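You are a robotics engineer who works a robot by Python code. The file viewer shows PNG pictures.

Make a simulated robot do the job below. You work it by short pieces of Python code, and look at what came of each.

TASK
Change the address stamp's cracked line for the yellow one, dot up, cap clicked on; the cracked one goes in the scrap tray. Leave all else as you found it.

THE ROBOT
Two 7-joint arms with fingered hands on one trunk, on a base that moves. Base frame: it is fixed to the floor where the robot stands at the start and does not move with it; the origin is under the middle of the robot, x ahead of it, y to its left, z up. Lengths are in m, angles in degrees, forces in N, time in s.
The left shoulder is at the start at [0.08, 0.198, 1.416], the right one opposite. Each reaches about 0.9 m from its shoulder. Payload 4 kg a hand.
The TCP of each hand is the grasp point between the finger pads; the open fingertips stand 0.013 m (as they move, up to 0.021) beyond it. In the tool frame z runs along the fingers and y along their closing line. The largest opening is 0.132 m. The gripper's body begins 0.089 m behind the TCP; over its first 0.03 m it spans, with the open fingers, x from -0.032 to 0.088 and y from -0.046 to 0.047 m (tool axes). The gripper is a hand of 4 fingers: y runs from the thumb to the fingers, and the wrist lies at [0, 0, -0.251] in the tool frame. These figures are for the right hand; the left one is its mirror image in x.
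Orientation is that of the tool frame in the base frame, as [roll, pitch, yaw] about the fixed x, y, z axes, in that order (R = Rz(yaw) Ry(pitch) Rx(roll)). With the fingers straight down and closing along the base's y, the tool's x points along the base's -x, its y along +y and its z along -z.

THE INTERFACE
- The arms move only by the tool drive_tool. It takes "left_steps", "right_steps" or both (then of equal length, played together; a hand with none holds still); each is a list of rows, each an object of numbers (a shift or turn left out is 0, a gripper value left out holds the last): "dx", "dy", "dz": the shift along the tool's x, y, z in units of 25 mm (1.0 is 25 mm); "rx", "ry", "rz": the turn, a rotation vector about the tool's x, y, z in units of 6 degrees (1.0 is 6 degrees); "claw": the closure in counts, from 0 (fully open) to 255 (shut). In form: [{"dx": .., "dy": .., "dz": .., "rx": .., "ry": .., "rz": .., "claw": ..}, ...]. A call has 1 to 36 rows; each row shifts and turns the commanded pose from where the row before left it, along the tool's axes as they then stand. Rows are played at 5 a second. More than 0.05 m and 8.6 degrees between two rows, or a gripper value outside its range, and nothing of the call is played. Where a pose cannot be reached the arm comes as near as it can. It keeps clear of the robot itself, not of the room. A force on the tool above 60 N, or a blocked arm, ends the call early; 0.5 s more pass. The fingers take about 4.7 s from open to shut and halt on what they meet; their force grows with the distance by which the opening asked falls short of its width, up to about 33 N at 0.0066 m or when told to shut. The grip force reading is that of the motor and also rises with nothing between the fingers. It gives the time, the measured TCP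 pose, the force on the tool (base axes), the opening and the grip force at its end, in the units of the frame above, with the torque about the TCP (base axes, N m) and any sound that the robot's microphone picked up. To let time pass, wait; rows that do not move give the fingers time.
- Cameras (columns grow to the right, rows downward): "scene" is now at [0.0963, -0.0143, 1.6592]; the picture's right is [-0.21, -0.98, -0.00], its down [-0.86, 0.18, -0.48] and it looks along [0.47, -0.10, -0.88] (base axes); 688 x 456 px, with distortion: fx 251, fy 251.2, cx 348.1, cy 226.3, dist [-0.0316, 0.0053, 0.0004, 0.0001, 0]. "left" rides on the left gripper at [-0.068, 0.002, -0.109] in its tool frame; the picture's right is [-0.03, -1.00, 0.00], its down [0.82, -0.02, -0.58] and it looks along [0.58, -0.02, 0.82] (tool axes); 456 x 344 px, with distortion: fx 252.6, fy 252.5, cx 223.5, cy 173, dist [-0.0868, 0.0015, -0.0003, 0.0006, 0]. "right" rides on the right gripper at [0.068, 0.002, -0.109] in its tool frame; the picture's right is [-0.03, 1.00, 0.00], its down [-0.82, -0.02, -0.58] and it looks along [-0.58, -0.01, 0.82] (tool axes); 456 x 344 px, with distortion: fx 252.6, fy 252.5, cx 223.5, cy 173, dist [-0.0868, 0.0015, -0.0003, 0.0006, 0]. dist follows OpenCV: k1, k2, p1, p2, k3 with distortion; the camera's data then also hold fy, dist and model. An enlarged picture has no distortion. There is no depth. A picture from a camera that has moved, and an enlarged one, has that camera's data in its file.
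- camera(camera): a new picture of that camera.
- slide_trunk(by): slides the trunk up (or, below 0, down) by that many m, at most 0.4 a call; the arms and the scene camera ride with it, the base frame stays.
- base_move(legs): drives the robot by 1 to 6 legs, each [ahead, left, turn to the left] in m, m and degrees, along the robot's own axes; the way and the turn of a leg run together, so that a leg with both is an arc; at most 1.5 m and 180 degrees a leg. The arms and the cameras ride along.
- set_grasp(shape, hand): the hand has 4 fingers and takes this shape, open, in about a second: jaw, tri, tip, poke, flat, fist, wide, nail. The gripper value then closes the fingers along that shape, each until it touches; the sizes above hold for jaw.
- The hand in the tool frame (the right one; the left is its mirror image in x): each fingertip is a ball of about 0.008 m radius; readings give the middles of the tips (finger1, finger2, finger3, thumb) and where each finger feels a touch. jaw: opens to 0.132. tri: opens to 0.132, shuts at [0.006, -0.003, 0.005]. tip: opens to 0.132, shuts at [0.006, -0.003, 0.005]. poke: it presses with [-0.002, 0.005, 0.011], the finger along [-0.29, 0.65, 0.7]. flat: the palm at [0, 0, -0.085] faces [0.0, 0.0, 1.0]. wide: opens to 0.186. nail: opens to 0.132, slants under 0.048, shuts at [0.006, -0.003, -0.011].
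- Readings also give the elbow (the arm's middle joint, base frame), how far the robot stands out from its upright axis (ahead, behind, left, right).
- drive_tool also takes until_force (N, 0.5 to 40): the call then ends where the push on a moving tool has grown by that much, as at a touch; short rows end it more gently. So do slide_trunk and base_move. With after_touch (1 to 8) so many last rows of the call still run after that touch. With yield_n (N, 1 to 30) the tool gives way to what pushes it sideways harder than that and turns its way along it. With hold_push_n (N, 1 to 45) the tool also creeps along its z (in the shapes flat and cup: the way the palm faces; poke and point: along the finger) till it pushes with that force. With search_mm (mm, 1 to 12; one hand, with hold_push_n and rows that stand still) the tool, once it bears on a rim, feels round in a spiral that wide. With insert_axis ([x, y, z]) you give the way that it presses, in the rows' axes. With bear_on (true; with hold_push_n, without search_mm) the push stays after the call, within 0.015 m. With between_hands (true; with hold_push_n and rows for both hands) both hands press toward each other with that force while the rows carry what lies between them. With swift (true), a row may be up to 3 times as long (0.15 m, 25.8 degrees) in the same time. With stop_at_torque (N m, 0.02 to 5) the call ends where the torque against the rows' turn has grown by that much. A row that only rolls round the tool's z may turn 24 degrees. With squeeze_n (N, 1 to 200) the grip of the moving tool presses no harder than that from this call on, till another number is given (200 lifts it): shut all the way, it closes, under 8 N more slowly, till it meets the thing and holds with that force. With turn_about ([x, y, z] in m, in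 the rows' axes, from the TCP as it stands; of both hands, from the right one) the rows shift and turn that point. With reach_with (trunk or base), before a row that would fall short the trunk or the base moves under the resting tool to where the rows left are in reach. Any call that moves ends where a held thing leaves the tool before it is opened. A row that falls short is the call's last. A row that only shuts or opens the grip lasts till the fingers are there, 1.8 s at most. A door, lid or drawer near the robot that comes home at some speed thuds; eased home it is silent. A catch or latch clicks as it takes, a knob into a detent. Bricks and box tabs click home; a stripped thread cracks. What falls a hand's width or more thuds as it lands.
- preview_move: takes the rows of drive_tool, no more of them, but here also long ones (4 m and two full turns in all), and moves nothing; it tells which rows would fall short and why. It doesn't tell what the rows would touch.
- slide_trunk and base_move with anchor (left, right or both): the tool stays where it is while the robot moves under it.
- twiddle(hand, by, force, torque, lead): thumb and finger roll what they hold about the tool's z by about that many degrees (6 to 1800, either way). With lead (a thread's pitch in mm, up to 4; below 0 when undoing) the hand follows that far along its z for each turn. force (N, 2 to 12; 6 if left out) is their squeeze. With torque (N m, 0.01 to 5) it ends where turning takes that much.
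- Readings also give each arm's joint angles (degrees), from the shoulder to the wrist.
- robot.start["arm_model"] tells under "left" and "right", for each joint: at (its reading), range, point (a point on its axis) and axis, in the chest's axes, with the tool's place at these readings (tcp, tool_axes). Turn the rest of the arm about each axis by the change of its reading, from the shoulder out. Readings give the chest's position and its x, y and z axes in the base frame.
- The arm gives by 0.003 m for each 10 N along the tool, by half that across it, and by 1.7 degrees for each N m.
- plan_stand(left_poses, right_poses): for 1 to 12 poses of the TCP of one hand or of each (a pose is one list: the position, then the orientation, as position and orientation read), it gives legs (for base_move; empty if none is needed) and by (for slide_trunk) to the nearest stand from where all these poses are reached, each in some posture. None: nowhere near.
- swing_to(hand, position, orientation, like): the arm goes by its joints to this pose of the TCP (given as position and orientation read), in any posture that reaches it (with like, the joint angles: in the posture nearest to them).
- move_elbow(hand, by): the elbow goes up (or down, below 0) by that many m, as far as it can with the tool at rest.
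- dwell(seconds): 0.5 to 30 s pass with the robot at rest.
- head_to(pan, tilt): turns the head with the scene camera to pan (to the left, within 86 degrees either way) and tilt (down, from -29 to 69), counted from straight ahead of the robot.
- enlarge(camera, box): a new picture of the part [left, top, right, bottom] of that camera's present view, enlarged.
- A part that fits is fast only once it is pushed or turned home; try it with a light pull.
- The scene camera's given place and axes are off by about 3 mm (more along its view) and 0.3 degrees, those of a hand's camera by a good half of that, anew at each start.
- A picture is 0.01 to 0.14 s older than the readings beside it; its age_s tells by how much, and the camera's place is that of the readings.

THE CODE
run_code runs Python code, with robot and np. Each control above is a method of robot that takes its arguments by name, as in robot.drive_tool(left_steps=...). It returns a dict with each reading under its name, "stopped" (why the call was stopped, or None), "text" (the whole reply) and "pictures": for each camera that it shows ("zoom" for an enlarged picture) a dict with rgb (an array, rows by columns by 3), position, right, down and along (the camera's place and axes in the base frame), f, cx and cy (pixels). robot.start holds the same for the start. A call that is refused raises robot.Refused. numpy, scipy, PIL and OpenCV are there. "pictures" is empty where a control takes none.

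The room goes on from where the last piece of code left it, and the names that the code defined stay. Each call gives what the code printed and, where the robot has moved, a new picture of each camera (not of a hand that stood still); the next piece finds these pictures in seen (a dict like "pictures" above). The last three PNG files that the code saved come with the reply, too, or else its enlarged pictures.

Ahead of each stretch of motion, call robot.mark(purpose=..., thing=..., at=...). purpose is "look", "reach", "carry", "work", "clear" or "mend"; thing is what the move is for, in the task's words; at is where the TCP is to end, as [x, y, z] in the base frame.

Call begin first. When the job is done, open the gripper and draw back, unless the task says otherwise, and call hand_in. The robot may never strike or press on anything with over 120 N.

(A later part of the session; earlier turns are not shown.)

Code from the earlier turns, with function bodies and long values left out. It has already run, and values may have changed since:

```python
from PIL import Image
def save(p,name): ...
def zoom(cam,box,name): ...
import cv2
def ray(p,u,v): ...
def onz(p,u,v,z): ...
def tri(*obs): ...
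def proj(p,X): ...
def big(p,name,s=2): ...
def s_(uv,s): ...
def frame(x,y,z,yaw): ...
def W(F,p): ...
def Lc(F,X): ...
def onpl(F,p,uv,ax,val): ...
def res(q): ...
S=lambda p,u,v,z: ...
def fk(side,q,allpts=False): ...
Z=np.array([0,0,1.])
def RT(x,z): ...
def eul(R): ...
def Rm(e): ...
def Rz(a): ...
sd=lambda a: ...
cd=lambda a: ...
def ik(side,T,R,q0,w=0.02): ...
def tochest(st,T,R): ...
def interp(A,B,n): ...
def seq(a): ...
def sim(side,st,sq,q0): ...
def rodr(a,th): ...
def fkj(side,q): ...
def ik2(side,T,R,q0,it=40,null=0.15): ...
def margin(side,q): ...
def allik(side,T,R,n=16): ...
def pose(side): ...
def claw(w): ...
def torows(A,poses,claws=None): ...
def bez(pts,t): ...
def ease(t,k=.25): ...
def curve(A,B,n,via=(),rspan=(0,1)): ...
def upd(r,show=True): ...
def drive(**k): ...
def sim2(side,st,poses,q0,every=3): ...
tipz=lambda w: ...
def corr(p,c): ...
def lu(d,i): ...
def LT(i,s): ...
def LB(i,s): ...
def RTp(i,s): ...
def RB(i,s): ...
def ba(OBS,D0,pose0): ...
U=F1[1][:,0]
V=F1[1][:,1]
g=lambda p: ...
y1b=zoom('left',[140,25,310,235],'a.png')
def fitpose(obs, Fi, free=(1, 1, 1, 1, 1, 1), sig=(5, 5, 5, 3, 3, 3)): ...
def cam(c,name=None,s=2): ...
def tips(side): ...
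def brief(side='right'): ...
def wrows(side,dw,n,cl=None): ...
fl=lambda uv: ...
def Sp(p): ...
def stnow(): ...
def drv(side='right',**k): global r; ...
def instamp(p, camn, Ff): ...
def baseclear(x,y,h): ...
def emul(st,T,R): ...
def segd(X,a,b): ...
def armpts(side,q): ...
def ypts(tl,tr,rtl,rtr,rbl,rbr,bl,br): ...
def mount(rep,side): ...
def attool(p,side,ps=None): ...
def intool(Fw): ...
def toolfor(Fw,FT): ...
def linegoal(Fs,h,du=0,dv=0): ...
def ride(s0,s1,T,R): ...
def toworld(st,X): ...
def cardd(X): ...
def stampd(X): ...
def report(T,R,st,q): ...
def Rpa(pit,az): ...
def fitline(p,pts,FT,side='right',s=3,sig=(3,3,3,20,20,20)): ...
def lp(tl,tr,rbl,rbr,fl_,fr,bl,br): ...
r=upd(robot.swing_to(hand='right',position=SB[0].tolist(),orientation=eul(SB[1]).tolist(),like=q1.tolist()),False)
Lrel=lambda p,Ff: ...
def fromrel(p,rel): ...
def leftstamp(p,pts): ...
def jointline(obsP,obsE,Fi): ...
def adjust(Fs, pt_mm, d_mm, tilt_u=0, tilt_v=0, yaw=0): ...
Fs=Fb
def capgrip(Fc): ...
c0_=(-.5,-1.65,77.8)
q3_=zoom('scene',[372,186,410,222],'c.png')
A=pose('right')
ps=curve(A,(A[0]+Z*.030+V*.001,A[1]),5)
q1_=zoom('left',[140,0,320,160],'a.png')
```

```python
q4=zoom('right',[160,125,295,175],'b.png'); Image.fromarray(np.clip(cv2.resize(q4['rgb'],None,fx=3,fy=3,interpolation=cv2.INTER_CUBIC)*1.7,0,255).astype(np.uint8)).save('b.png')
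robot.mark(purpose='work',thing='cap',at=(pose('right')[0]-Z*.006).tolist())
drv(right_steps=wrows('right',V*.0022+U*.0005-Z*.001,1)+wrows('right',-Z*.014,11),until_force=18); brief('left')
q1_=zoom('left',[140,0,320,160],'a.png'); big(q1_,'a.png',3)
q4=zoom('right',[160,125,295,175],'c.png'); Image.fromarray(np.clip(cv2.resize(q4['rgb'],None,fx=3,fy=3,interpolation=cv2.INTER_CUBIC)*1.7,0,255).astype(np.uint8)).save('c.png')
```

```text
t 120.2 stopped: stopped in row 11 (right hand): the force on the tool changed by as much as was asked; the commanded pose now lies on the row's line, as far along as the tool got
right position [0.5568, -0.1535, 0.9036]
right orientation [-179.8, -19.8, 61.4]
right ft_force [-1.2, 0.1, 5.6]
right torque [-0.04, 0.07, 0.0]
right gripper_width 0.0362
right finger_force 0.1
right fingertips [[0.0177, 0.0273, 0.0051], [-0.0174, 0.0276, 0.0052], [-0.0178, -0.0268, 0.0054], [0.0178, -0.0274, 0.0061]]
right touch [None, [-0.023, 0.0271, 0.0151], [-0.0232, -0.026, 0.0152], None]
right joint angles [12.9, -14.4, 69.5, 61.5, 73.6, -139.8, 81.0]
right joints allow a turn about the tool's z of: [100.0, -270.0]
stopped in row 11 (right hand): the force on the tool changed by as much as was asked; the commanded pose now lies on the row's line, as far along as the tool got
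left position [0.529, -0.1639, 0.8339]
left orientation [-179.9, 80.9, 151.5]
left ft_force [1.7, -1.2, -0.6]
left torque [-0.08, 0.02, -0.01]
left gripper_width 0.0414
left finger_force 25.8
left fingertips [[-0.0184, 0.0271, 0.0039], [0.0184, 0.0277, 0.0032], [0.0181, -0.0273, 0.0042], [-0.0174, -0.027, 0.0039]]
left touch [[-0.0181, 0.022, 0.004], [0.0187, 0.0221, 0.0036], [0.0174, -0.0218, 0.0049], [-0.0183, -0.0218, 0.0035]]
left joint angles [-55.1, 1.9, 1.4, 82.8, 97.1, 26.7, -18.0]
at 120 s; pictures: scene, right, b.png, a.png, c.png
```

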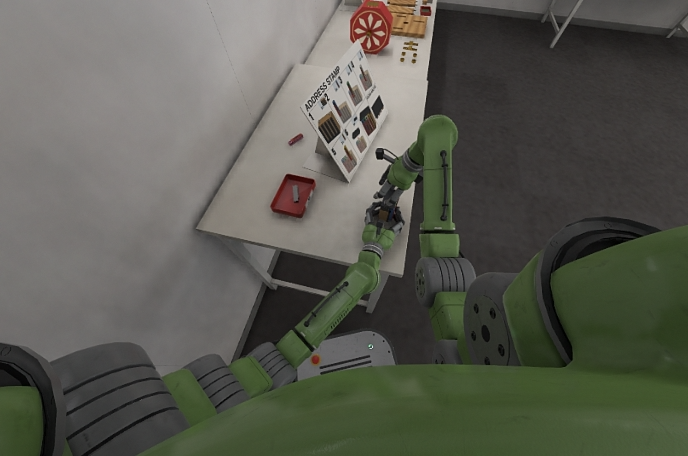

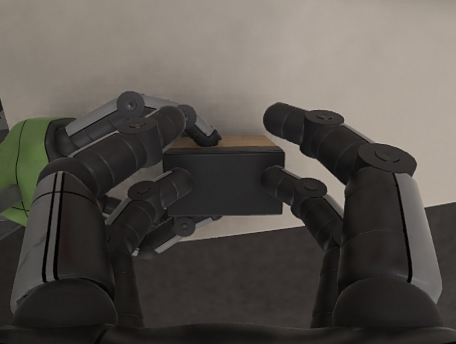

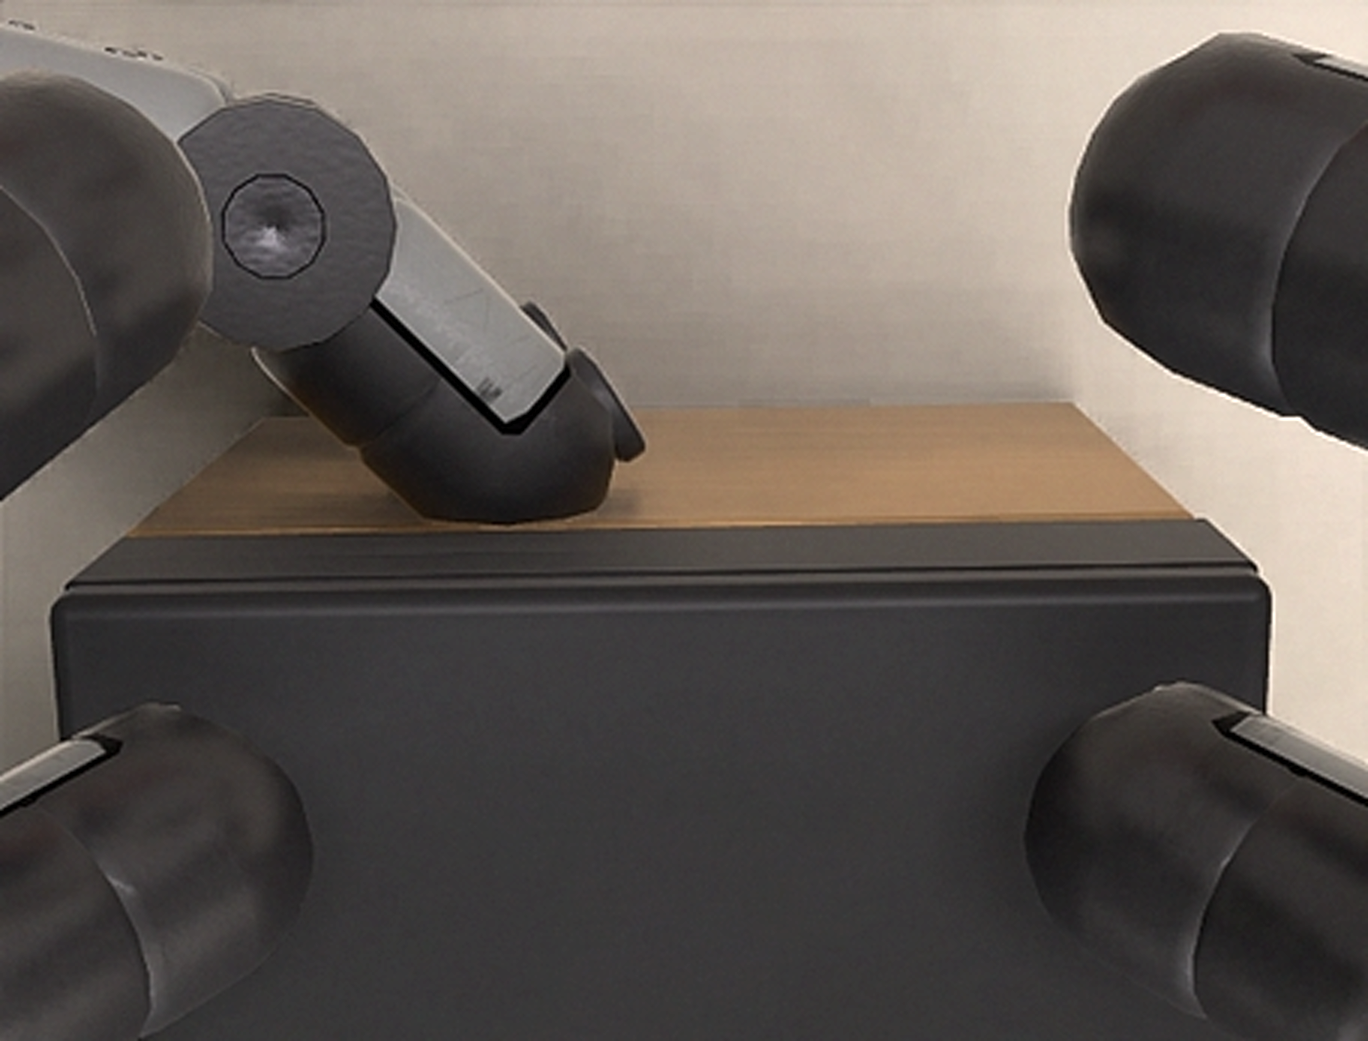

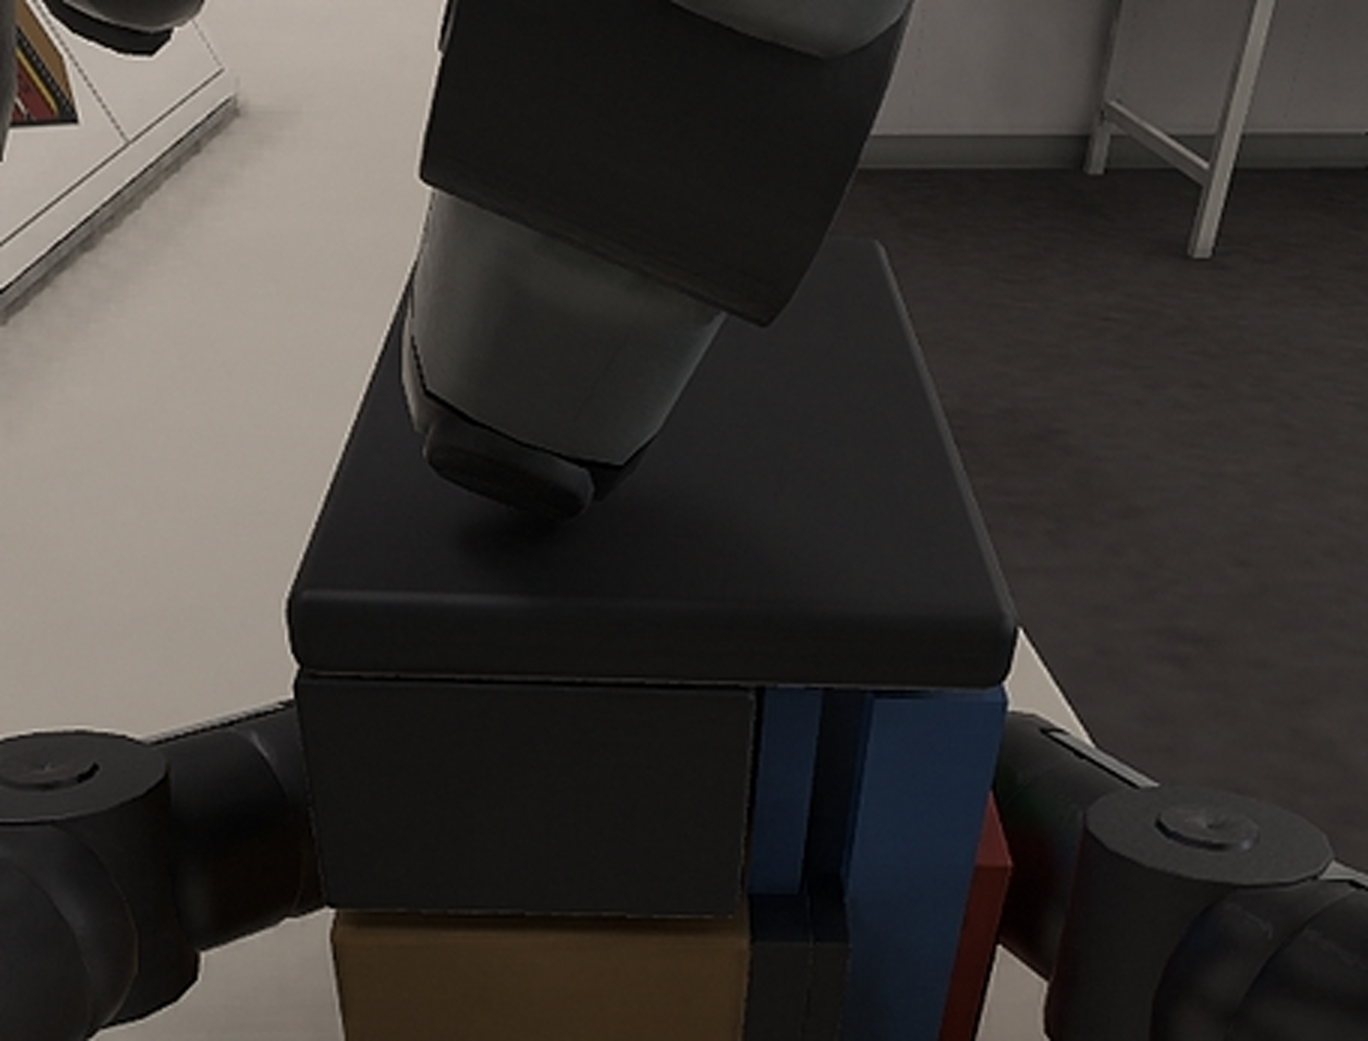

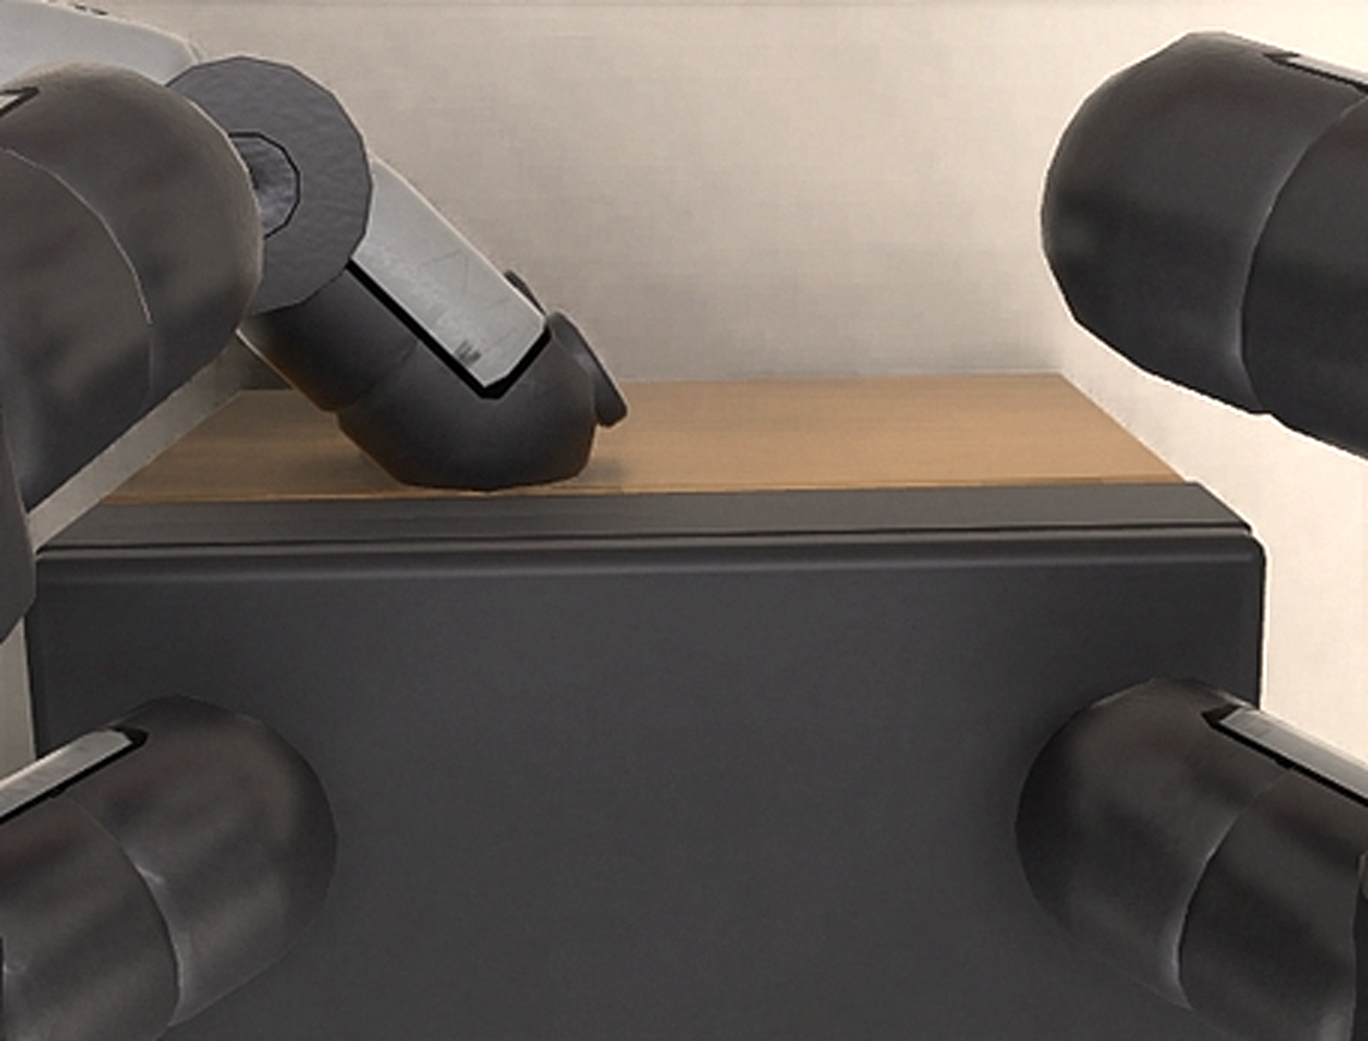

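```python
w1=zoom('left',[140,25,310,235],'a.png'); big(w1,'a.png',3); big(y1b,'b.png',3)
A_=cv2.resize(y1b['rgb'][100:230,120:335],None,fx=5,fy=5,interpolation=cv2.INTER_CUBIC);B_=cv2.resize(w1['rgb'][100:230,120:335],None,fx=5,fy=5,interpolation=cv2.INTER_CUBIC)
Image.fromarray(np.clip(np.vstack([A_,B_])*2.2,0,255).astype(np.uint8)).save('c.png')
```

```text
at 120 s; pictures: a.png, b.png, c.png
```

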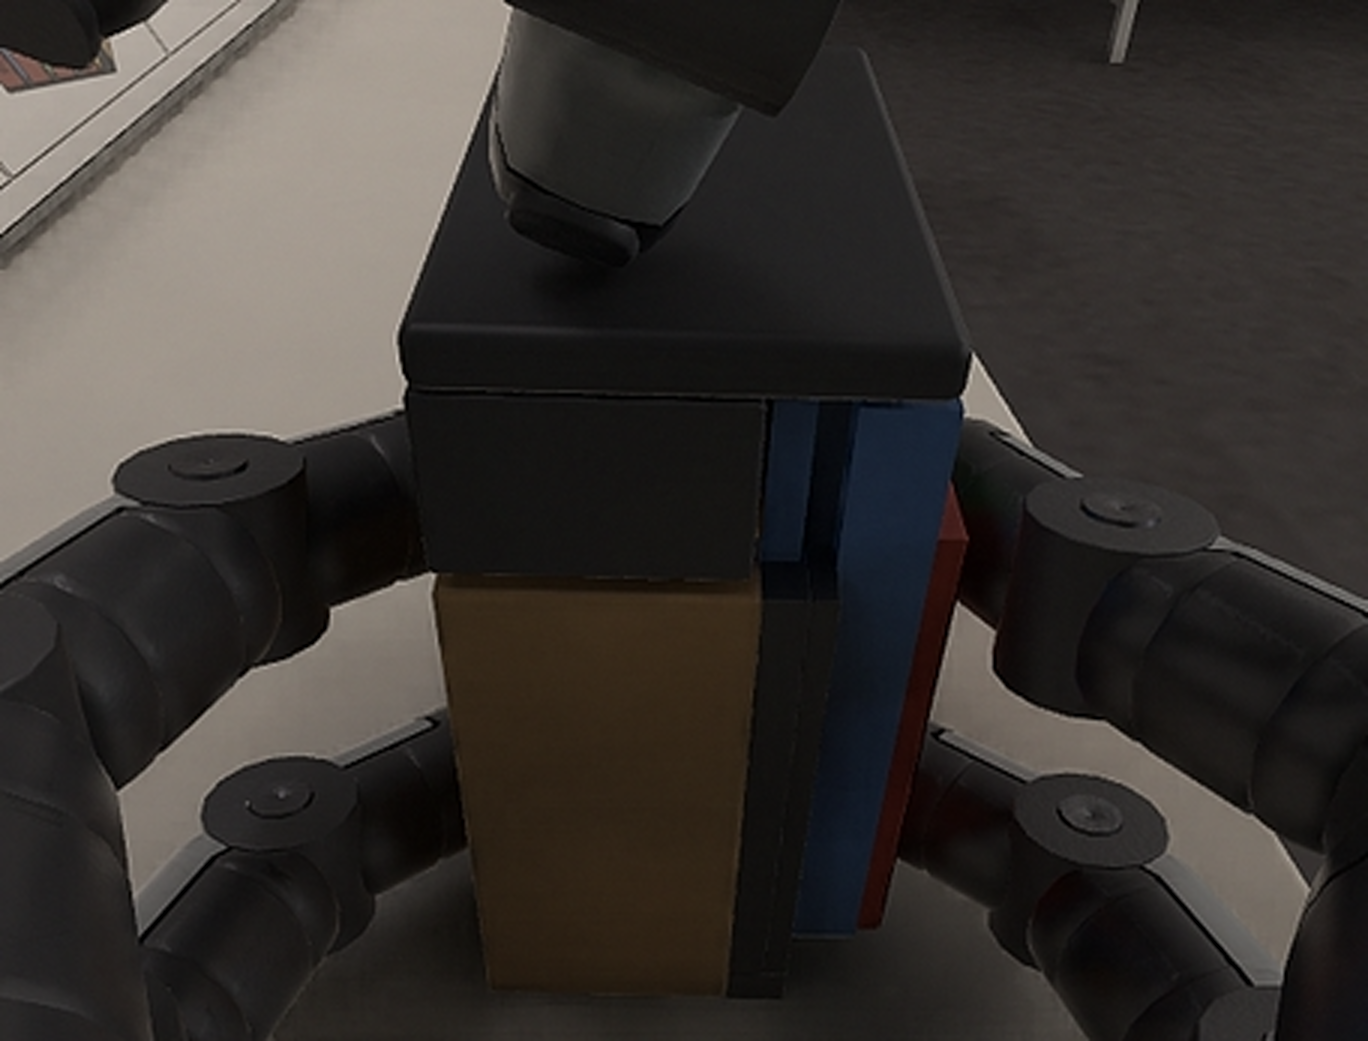

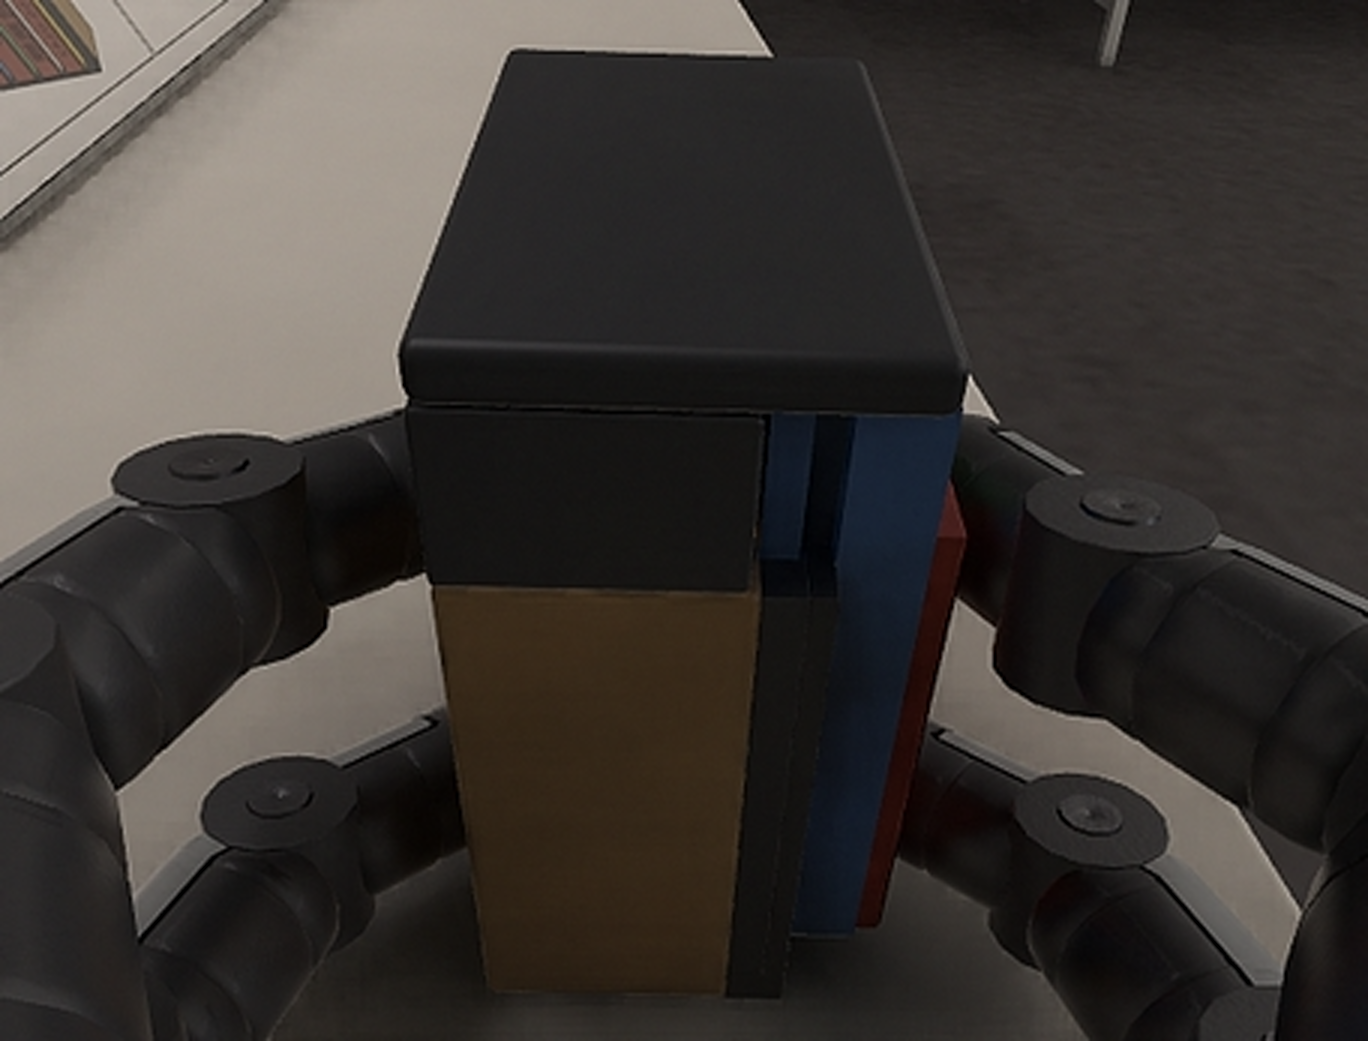

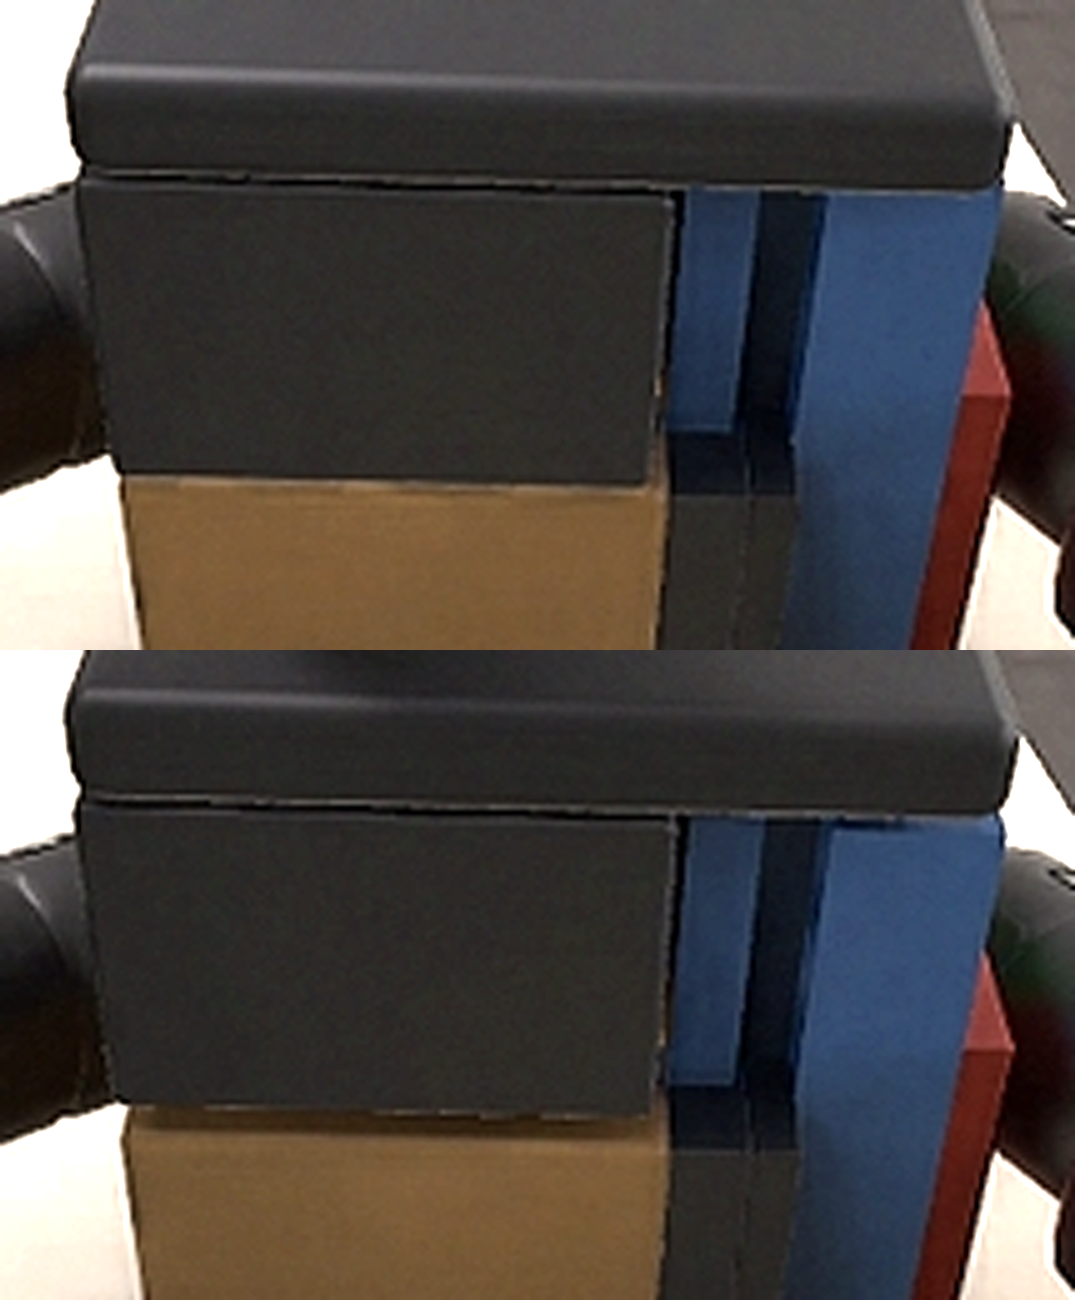

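```python
drv(right_steps=wrows('right',-Z*.016,16),until_force=30); brief('left')
def cmpcap():
    global w1
    w1=zoom('left',[140,25,310,235],'a.png'); big(w1,'a.png',3)
    B_=cv2.resize(w1['rgb'][100:230,120:335],None,fx=5,fy=5,interpolation=cv2.INTER_CUBIC)
    Image.fromarray(np.clip(np.vstack([A_,B_])*2.2,0,255).astype(np.uint8)).save('c.png')
cmpcap()
```

```text
t 123.9 stopped: None
right position [0.5564, -0.1534, 0.9035]
right orientation [180.0, -19.7, 61.7]
right ft_force [-1.2, 0.0, 31.8]
right torque [-0.44, 0.39, 0.05]
right gripper_width 0.0366
right finger_force 0.0
right fingertips [[0.0177, 0.0273, 0.0051], [-0.0179, 0.0273, 0.0053], [-0.0184, -0.0282, 0.0049], [0.0178, -0.0274, 0.0061]]
right touch [None, [-0.0235, 0.0272, 0.014], [-0.0232, -0.0287, 0.0139], None]
right joint angles [12.8, -13.8, 69.0, 61.1, 72.9, -139.2, 80.3]
right joints allow a turn about the tool's z of: [110.0, -270.0]
left position [0.5285, -0.1636, 0.8337]
left orientation [179.4, 80.9, 150.9]
left ft_force [5.6, -2.6, 0.8]
left torque [-0.02, 0.0, -0.04]
left gripper_width 0.0414
left finger_force 25.7
left fingertips [[-0.0184, 0.0271, 0.0039], [0.0184, 0.0277, 0.0032], [0.0181, -0.0273, 0.0042], [-0.0193, -0.0273, 0.0041]]
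left touch [[-0.0183, 0.0226, 0.0042], [0.0186, 0.0225, 0.0044], [0.0184, -0.0207, 0.0036], [-0.0184, -0.022, 0.0039]]
left joint angles [-54.9, 2.2, 1.2, 82.5, 96.9, 26.6, -17.8]
at 124 s; pictures: scene, a.png, c.png
```

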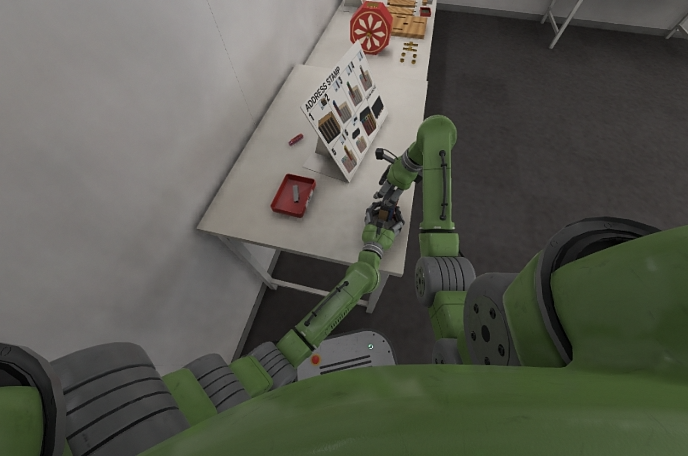

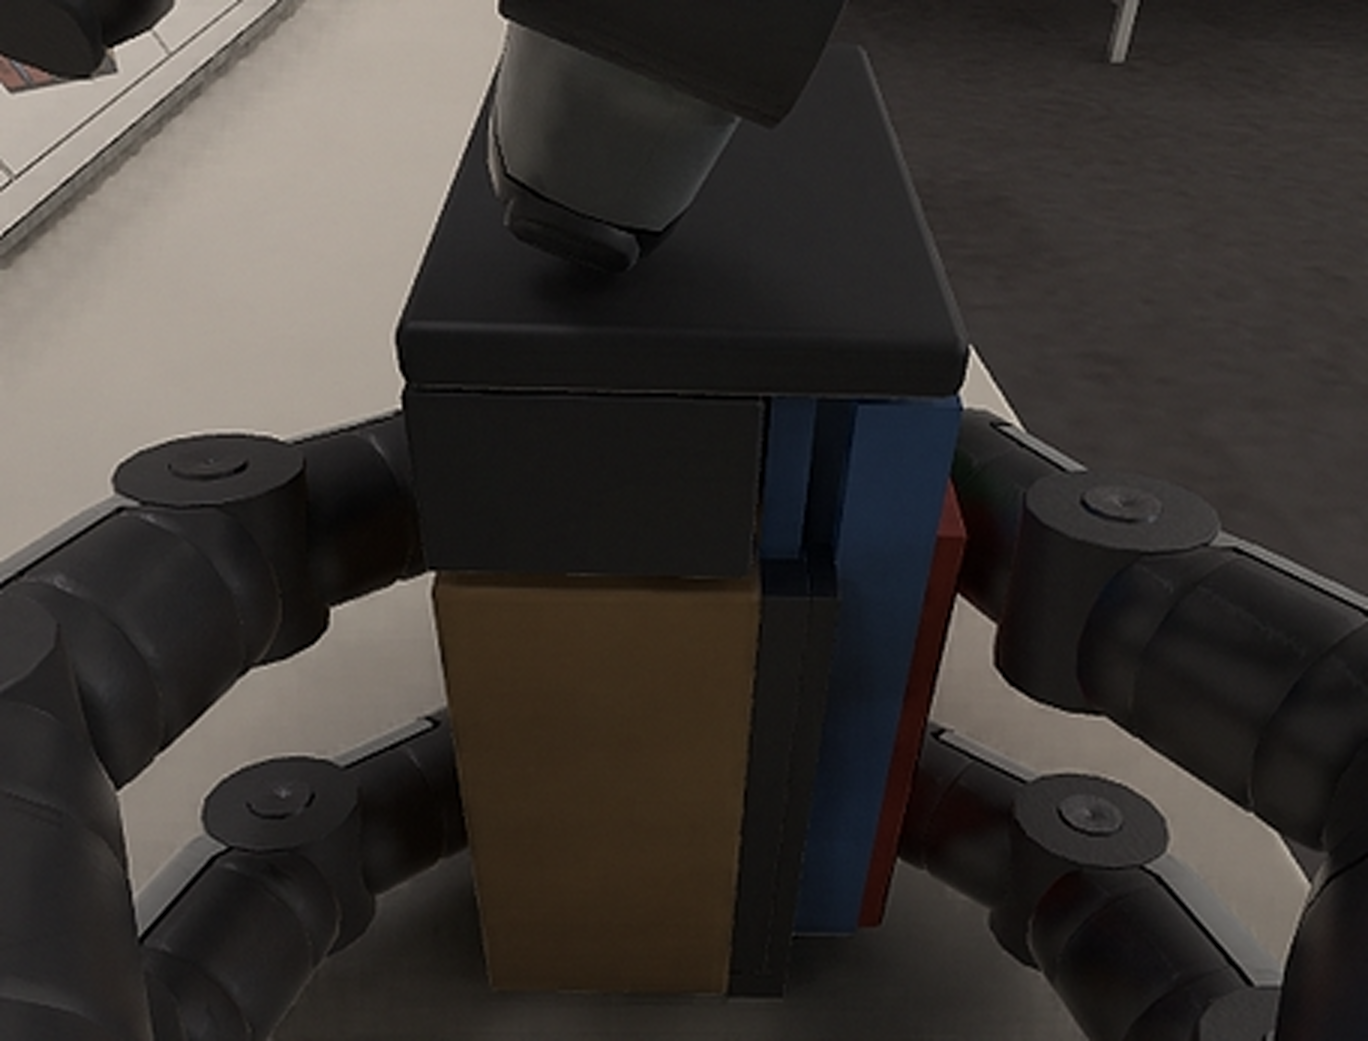

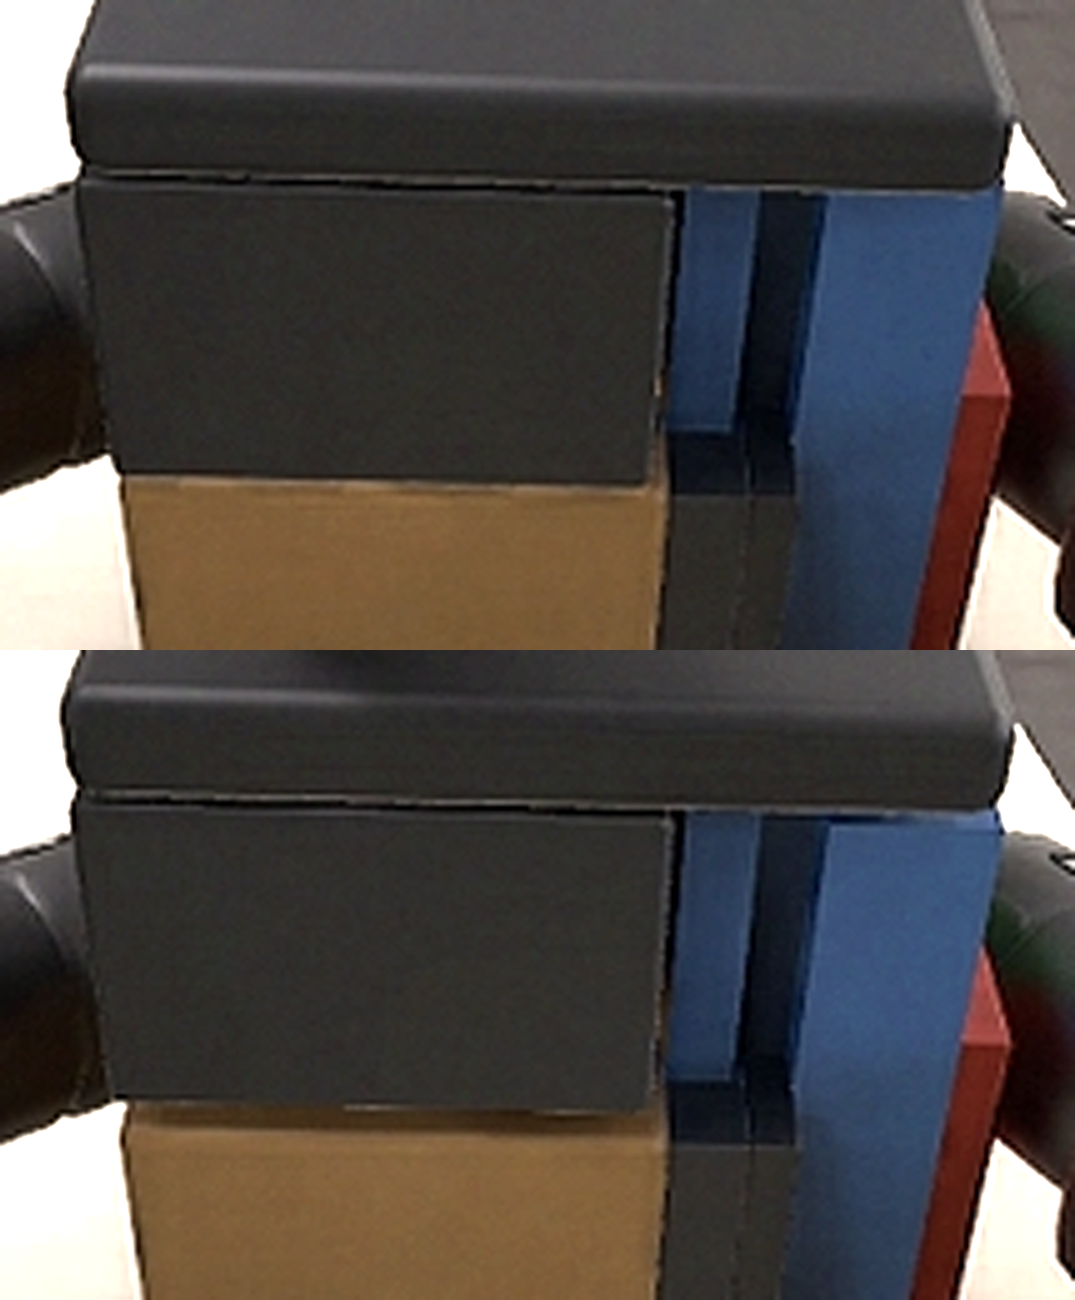

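```python
drv(right_steps=wrows('right',-Z*.008-U*.001,6)+[{},{}],until_force=16); brief('left')
cmpcap()
q4=zoom('right',[150,120,300,180],'b.png'); Image.fromarray(np.clip(cv2.resize(q4['rgb'],None,fx=3,fy=3,interpolation=cv2.INTER_CUBIC)*1.7,0,255).astype(np.uint8)).save('b.png')
```

```text
t 125.6 stopped: None
right position [0.5566, -0.1533, 0.9013]
right orientation [179.6, -19.5, 61.8]
right ft_force [-1.7, 0.3, 43.2]
right mean force [-1.72, 0.18, 43.73]
right torque [-0.62, 0.48, -0.03]
right gripper_width 0.0372
right finger_force 0.1
right fingertips [[0.0177, 0.0273, 0.0051], [-0.0181, 0.0275, 0.0054], [-0.0177, -0.0269, 0.005], [0.0178, -0.0274, 0.0061]]
right touch [None, [-0.0229, 0.0278, 0.0139], [-0.0232, -0.0263, 0.0133], None]
right joint angles [12.6, -14.1, 68.8, 61.6, 72.2, -138.8, 80.1]
right joints allow a turn about the tool's z of: [110.0, -270.0]
left position [0.5264, -0.1636, 0.8336]
left orientation [179.4, 80.9, 150.9]
left ft_force [6.5, -3.2, 0.6]
left mean force [7.06, -3.58, -0.18]
left torque [0.02, 0.02, -0.07]
left gripper_width 0.0414
left finger_force 25.4
left fingertips [[-0.0184, 0.0271, 0.0039], [0.0184, 0.0277, 0.0032], [0.0181, -0.0273, 0.0042], [-0.0193, -0.0273, 0.0041]]
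left touch [[-0.0182, 0.0219, 0.0032], [0.0181, 0.0226, 0.0039], [0.0176, -0.0221, 0.0037], [-0.0195, -0.0219, 0.0034]]
left joint angles [-54.9, 2.3, 1.1, 82.3, 96.8, 26.5, -17.7]
at 126 s; pictures: scene, a.png, c.png, b.png
```

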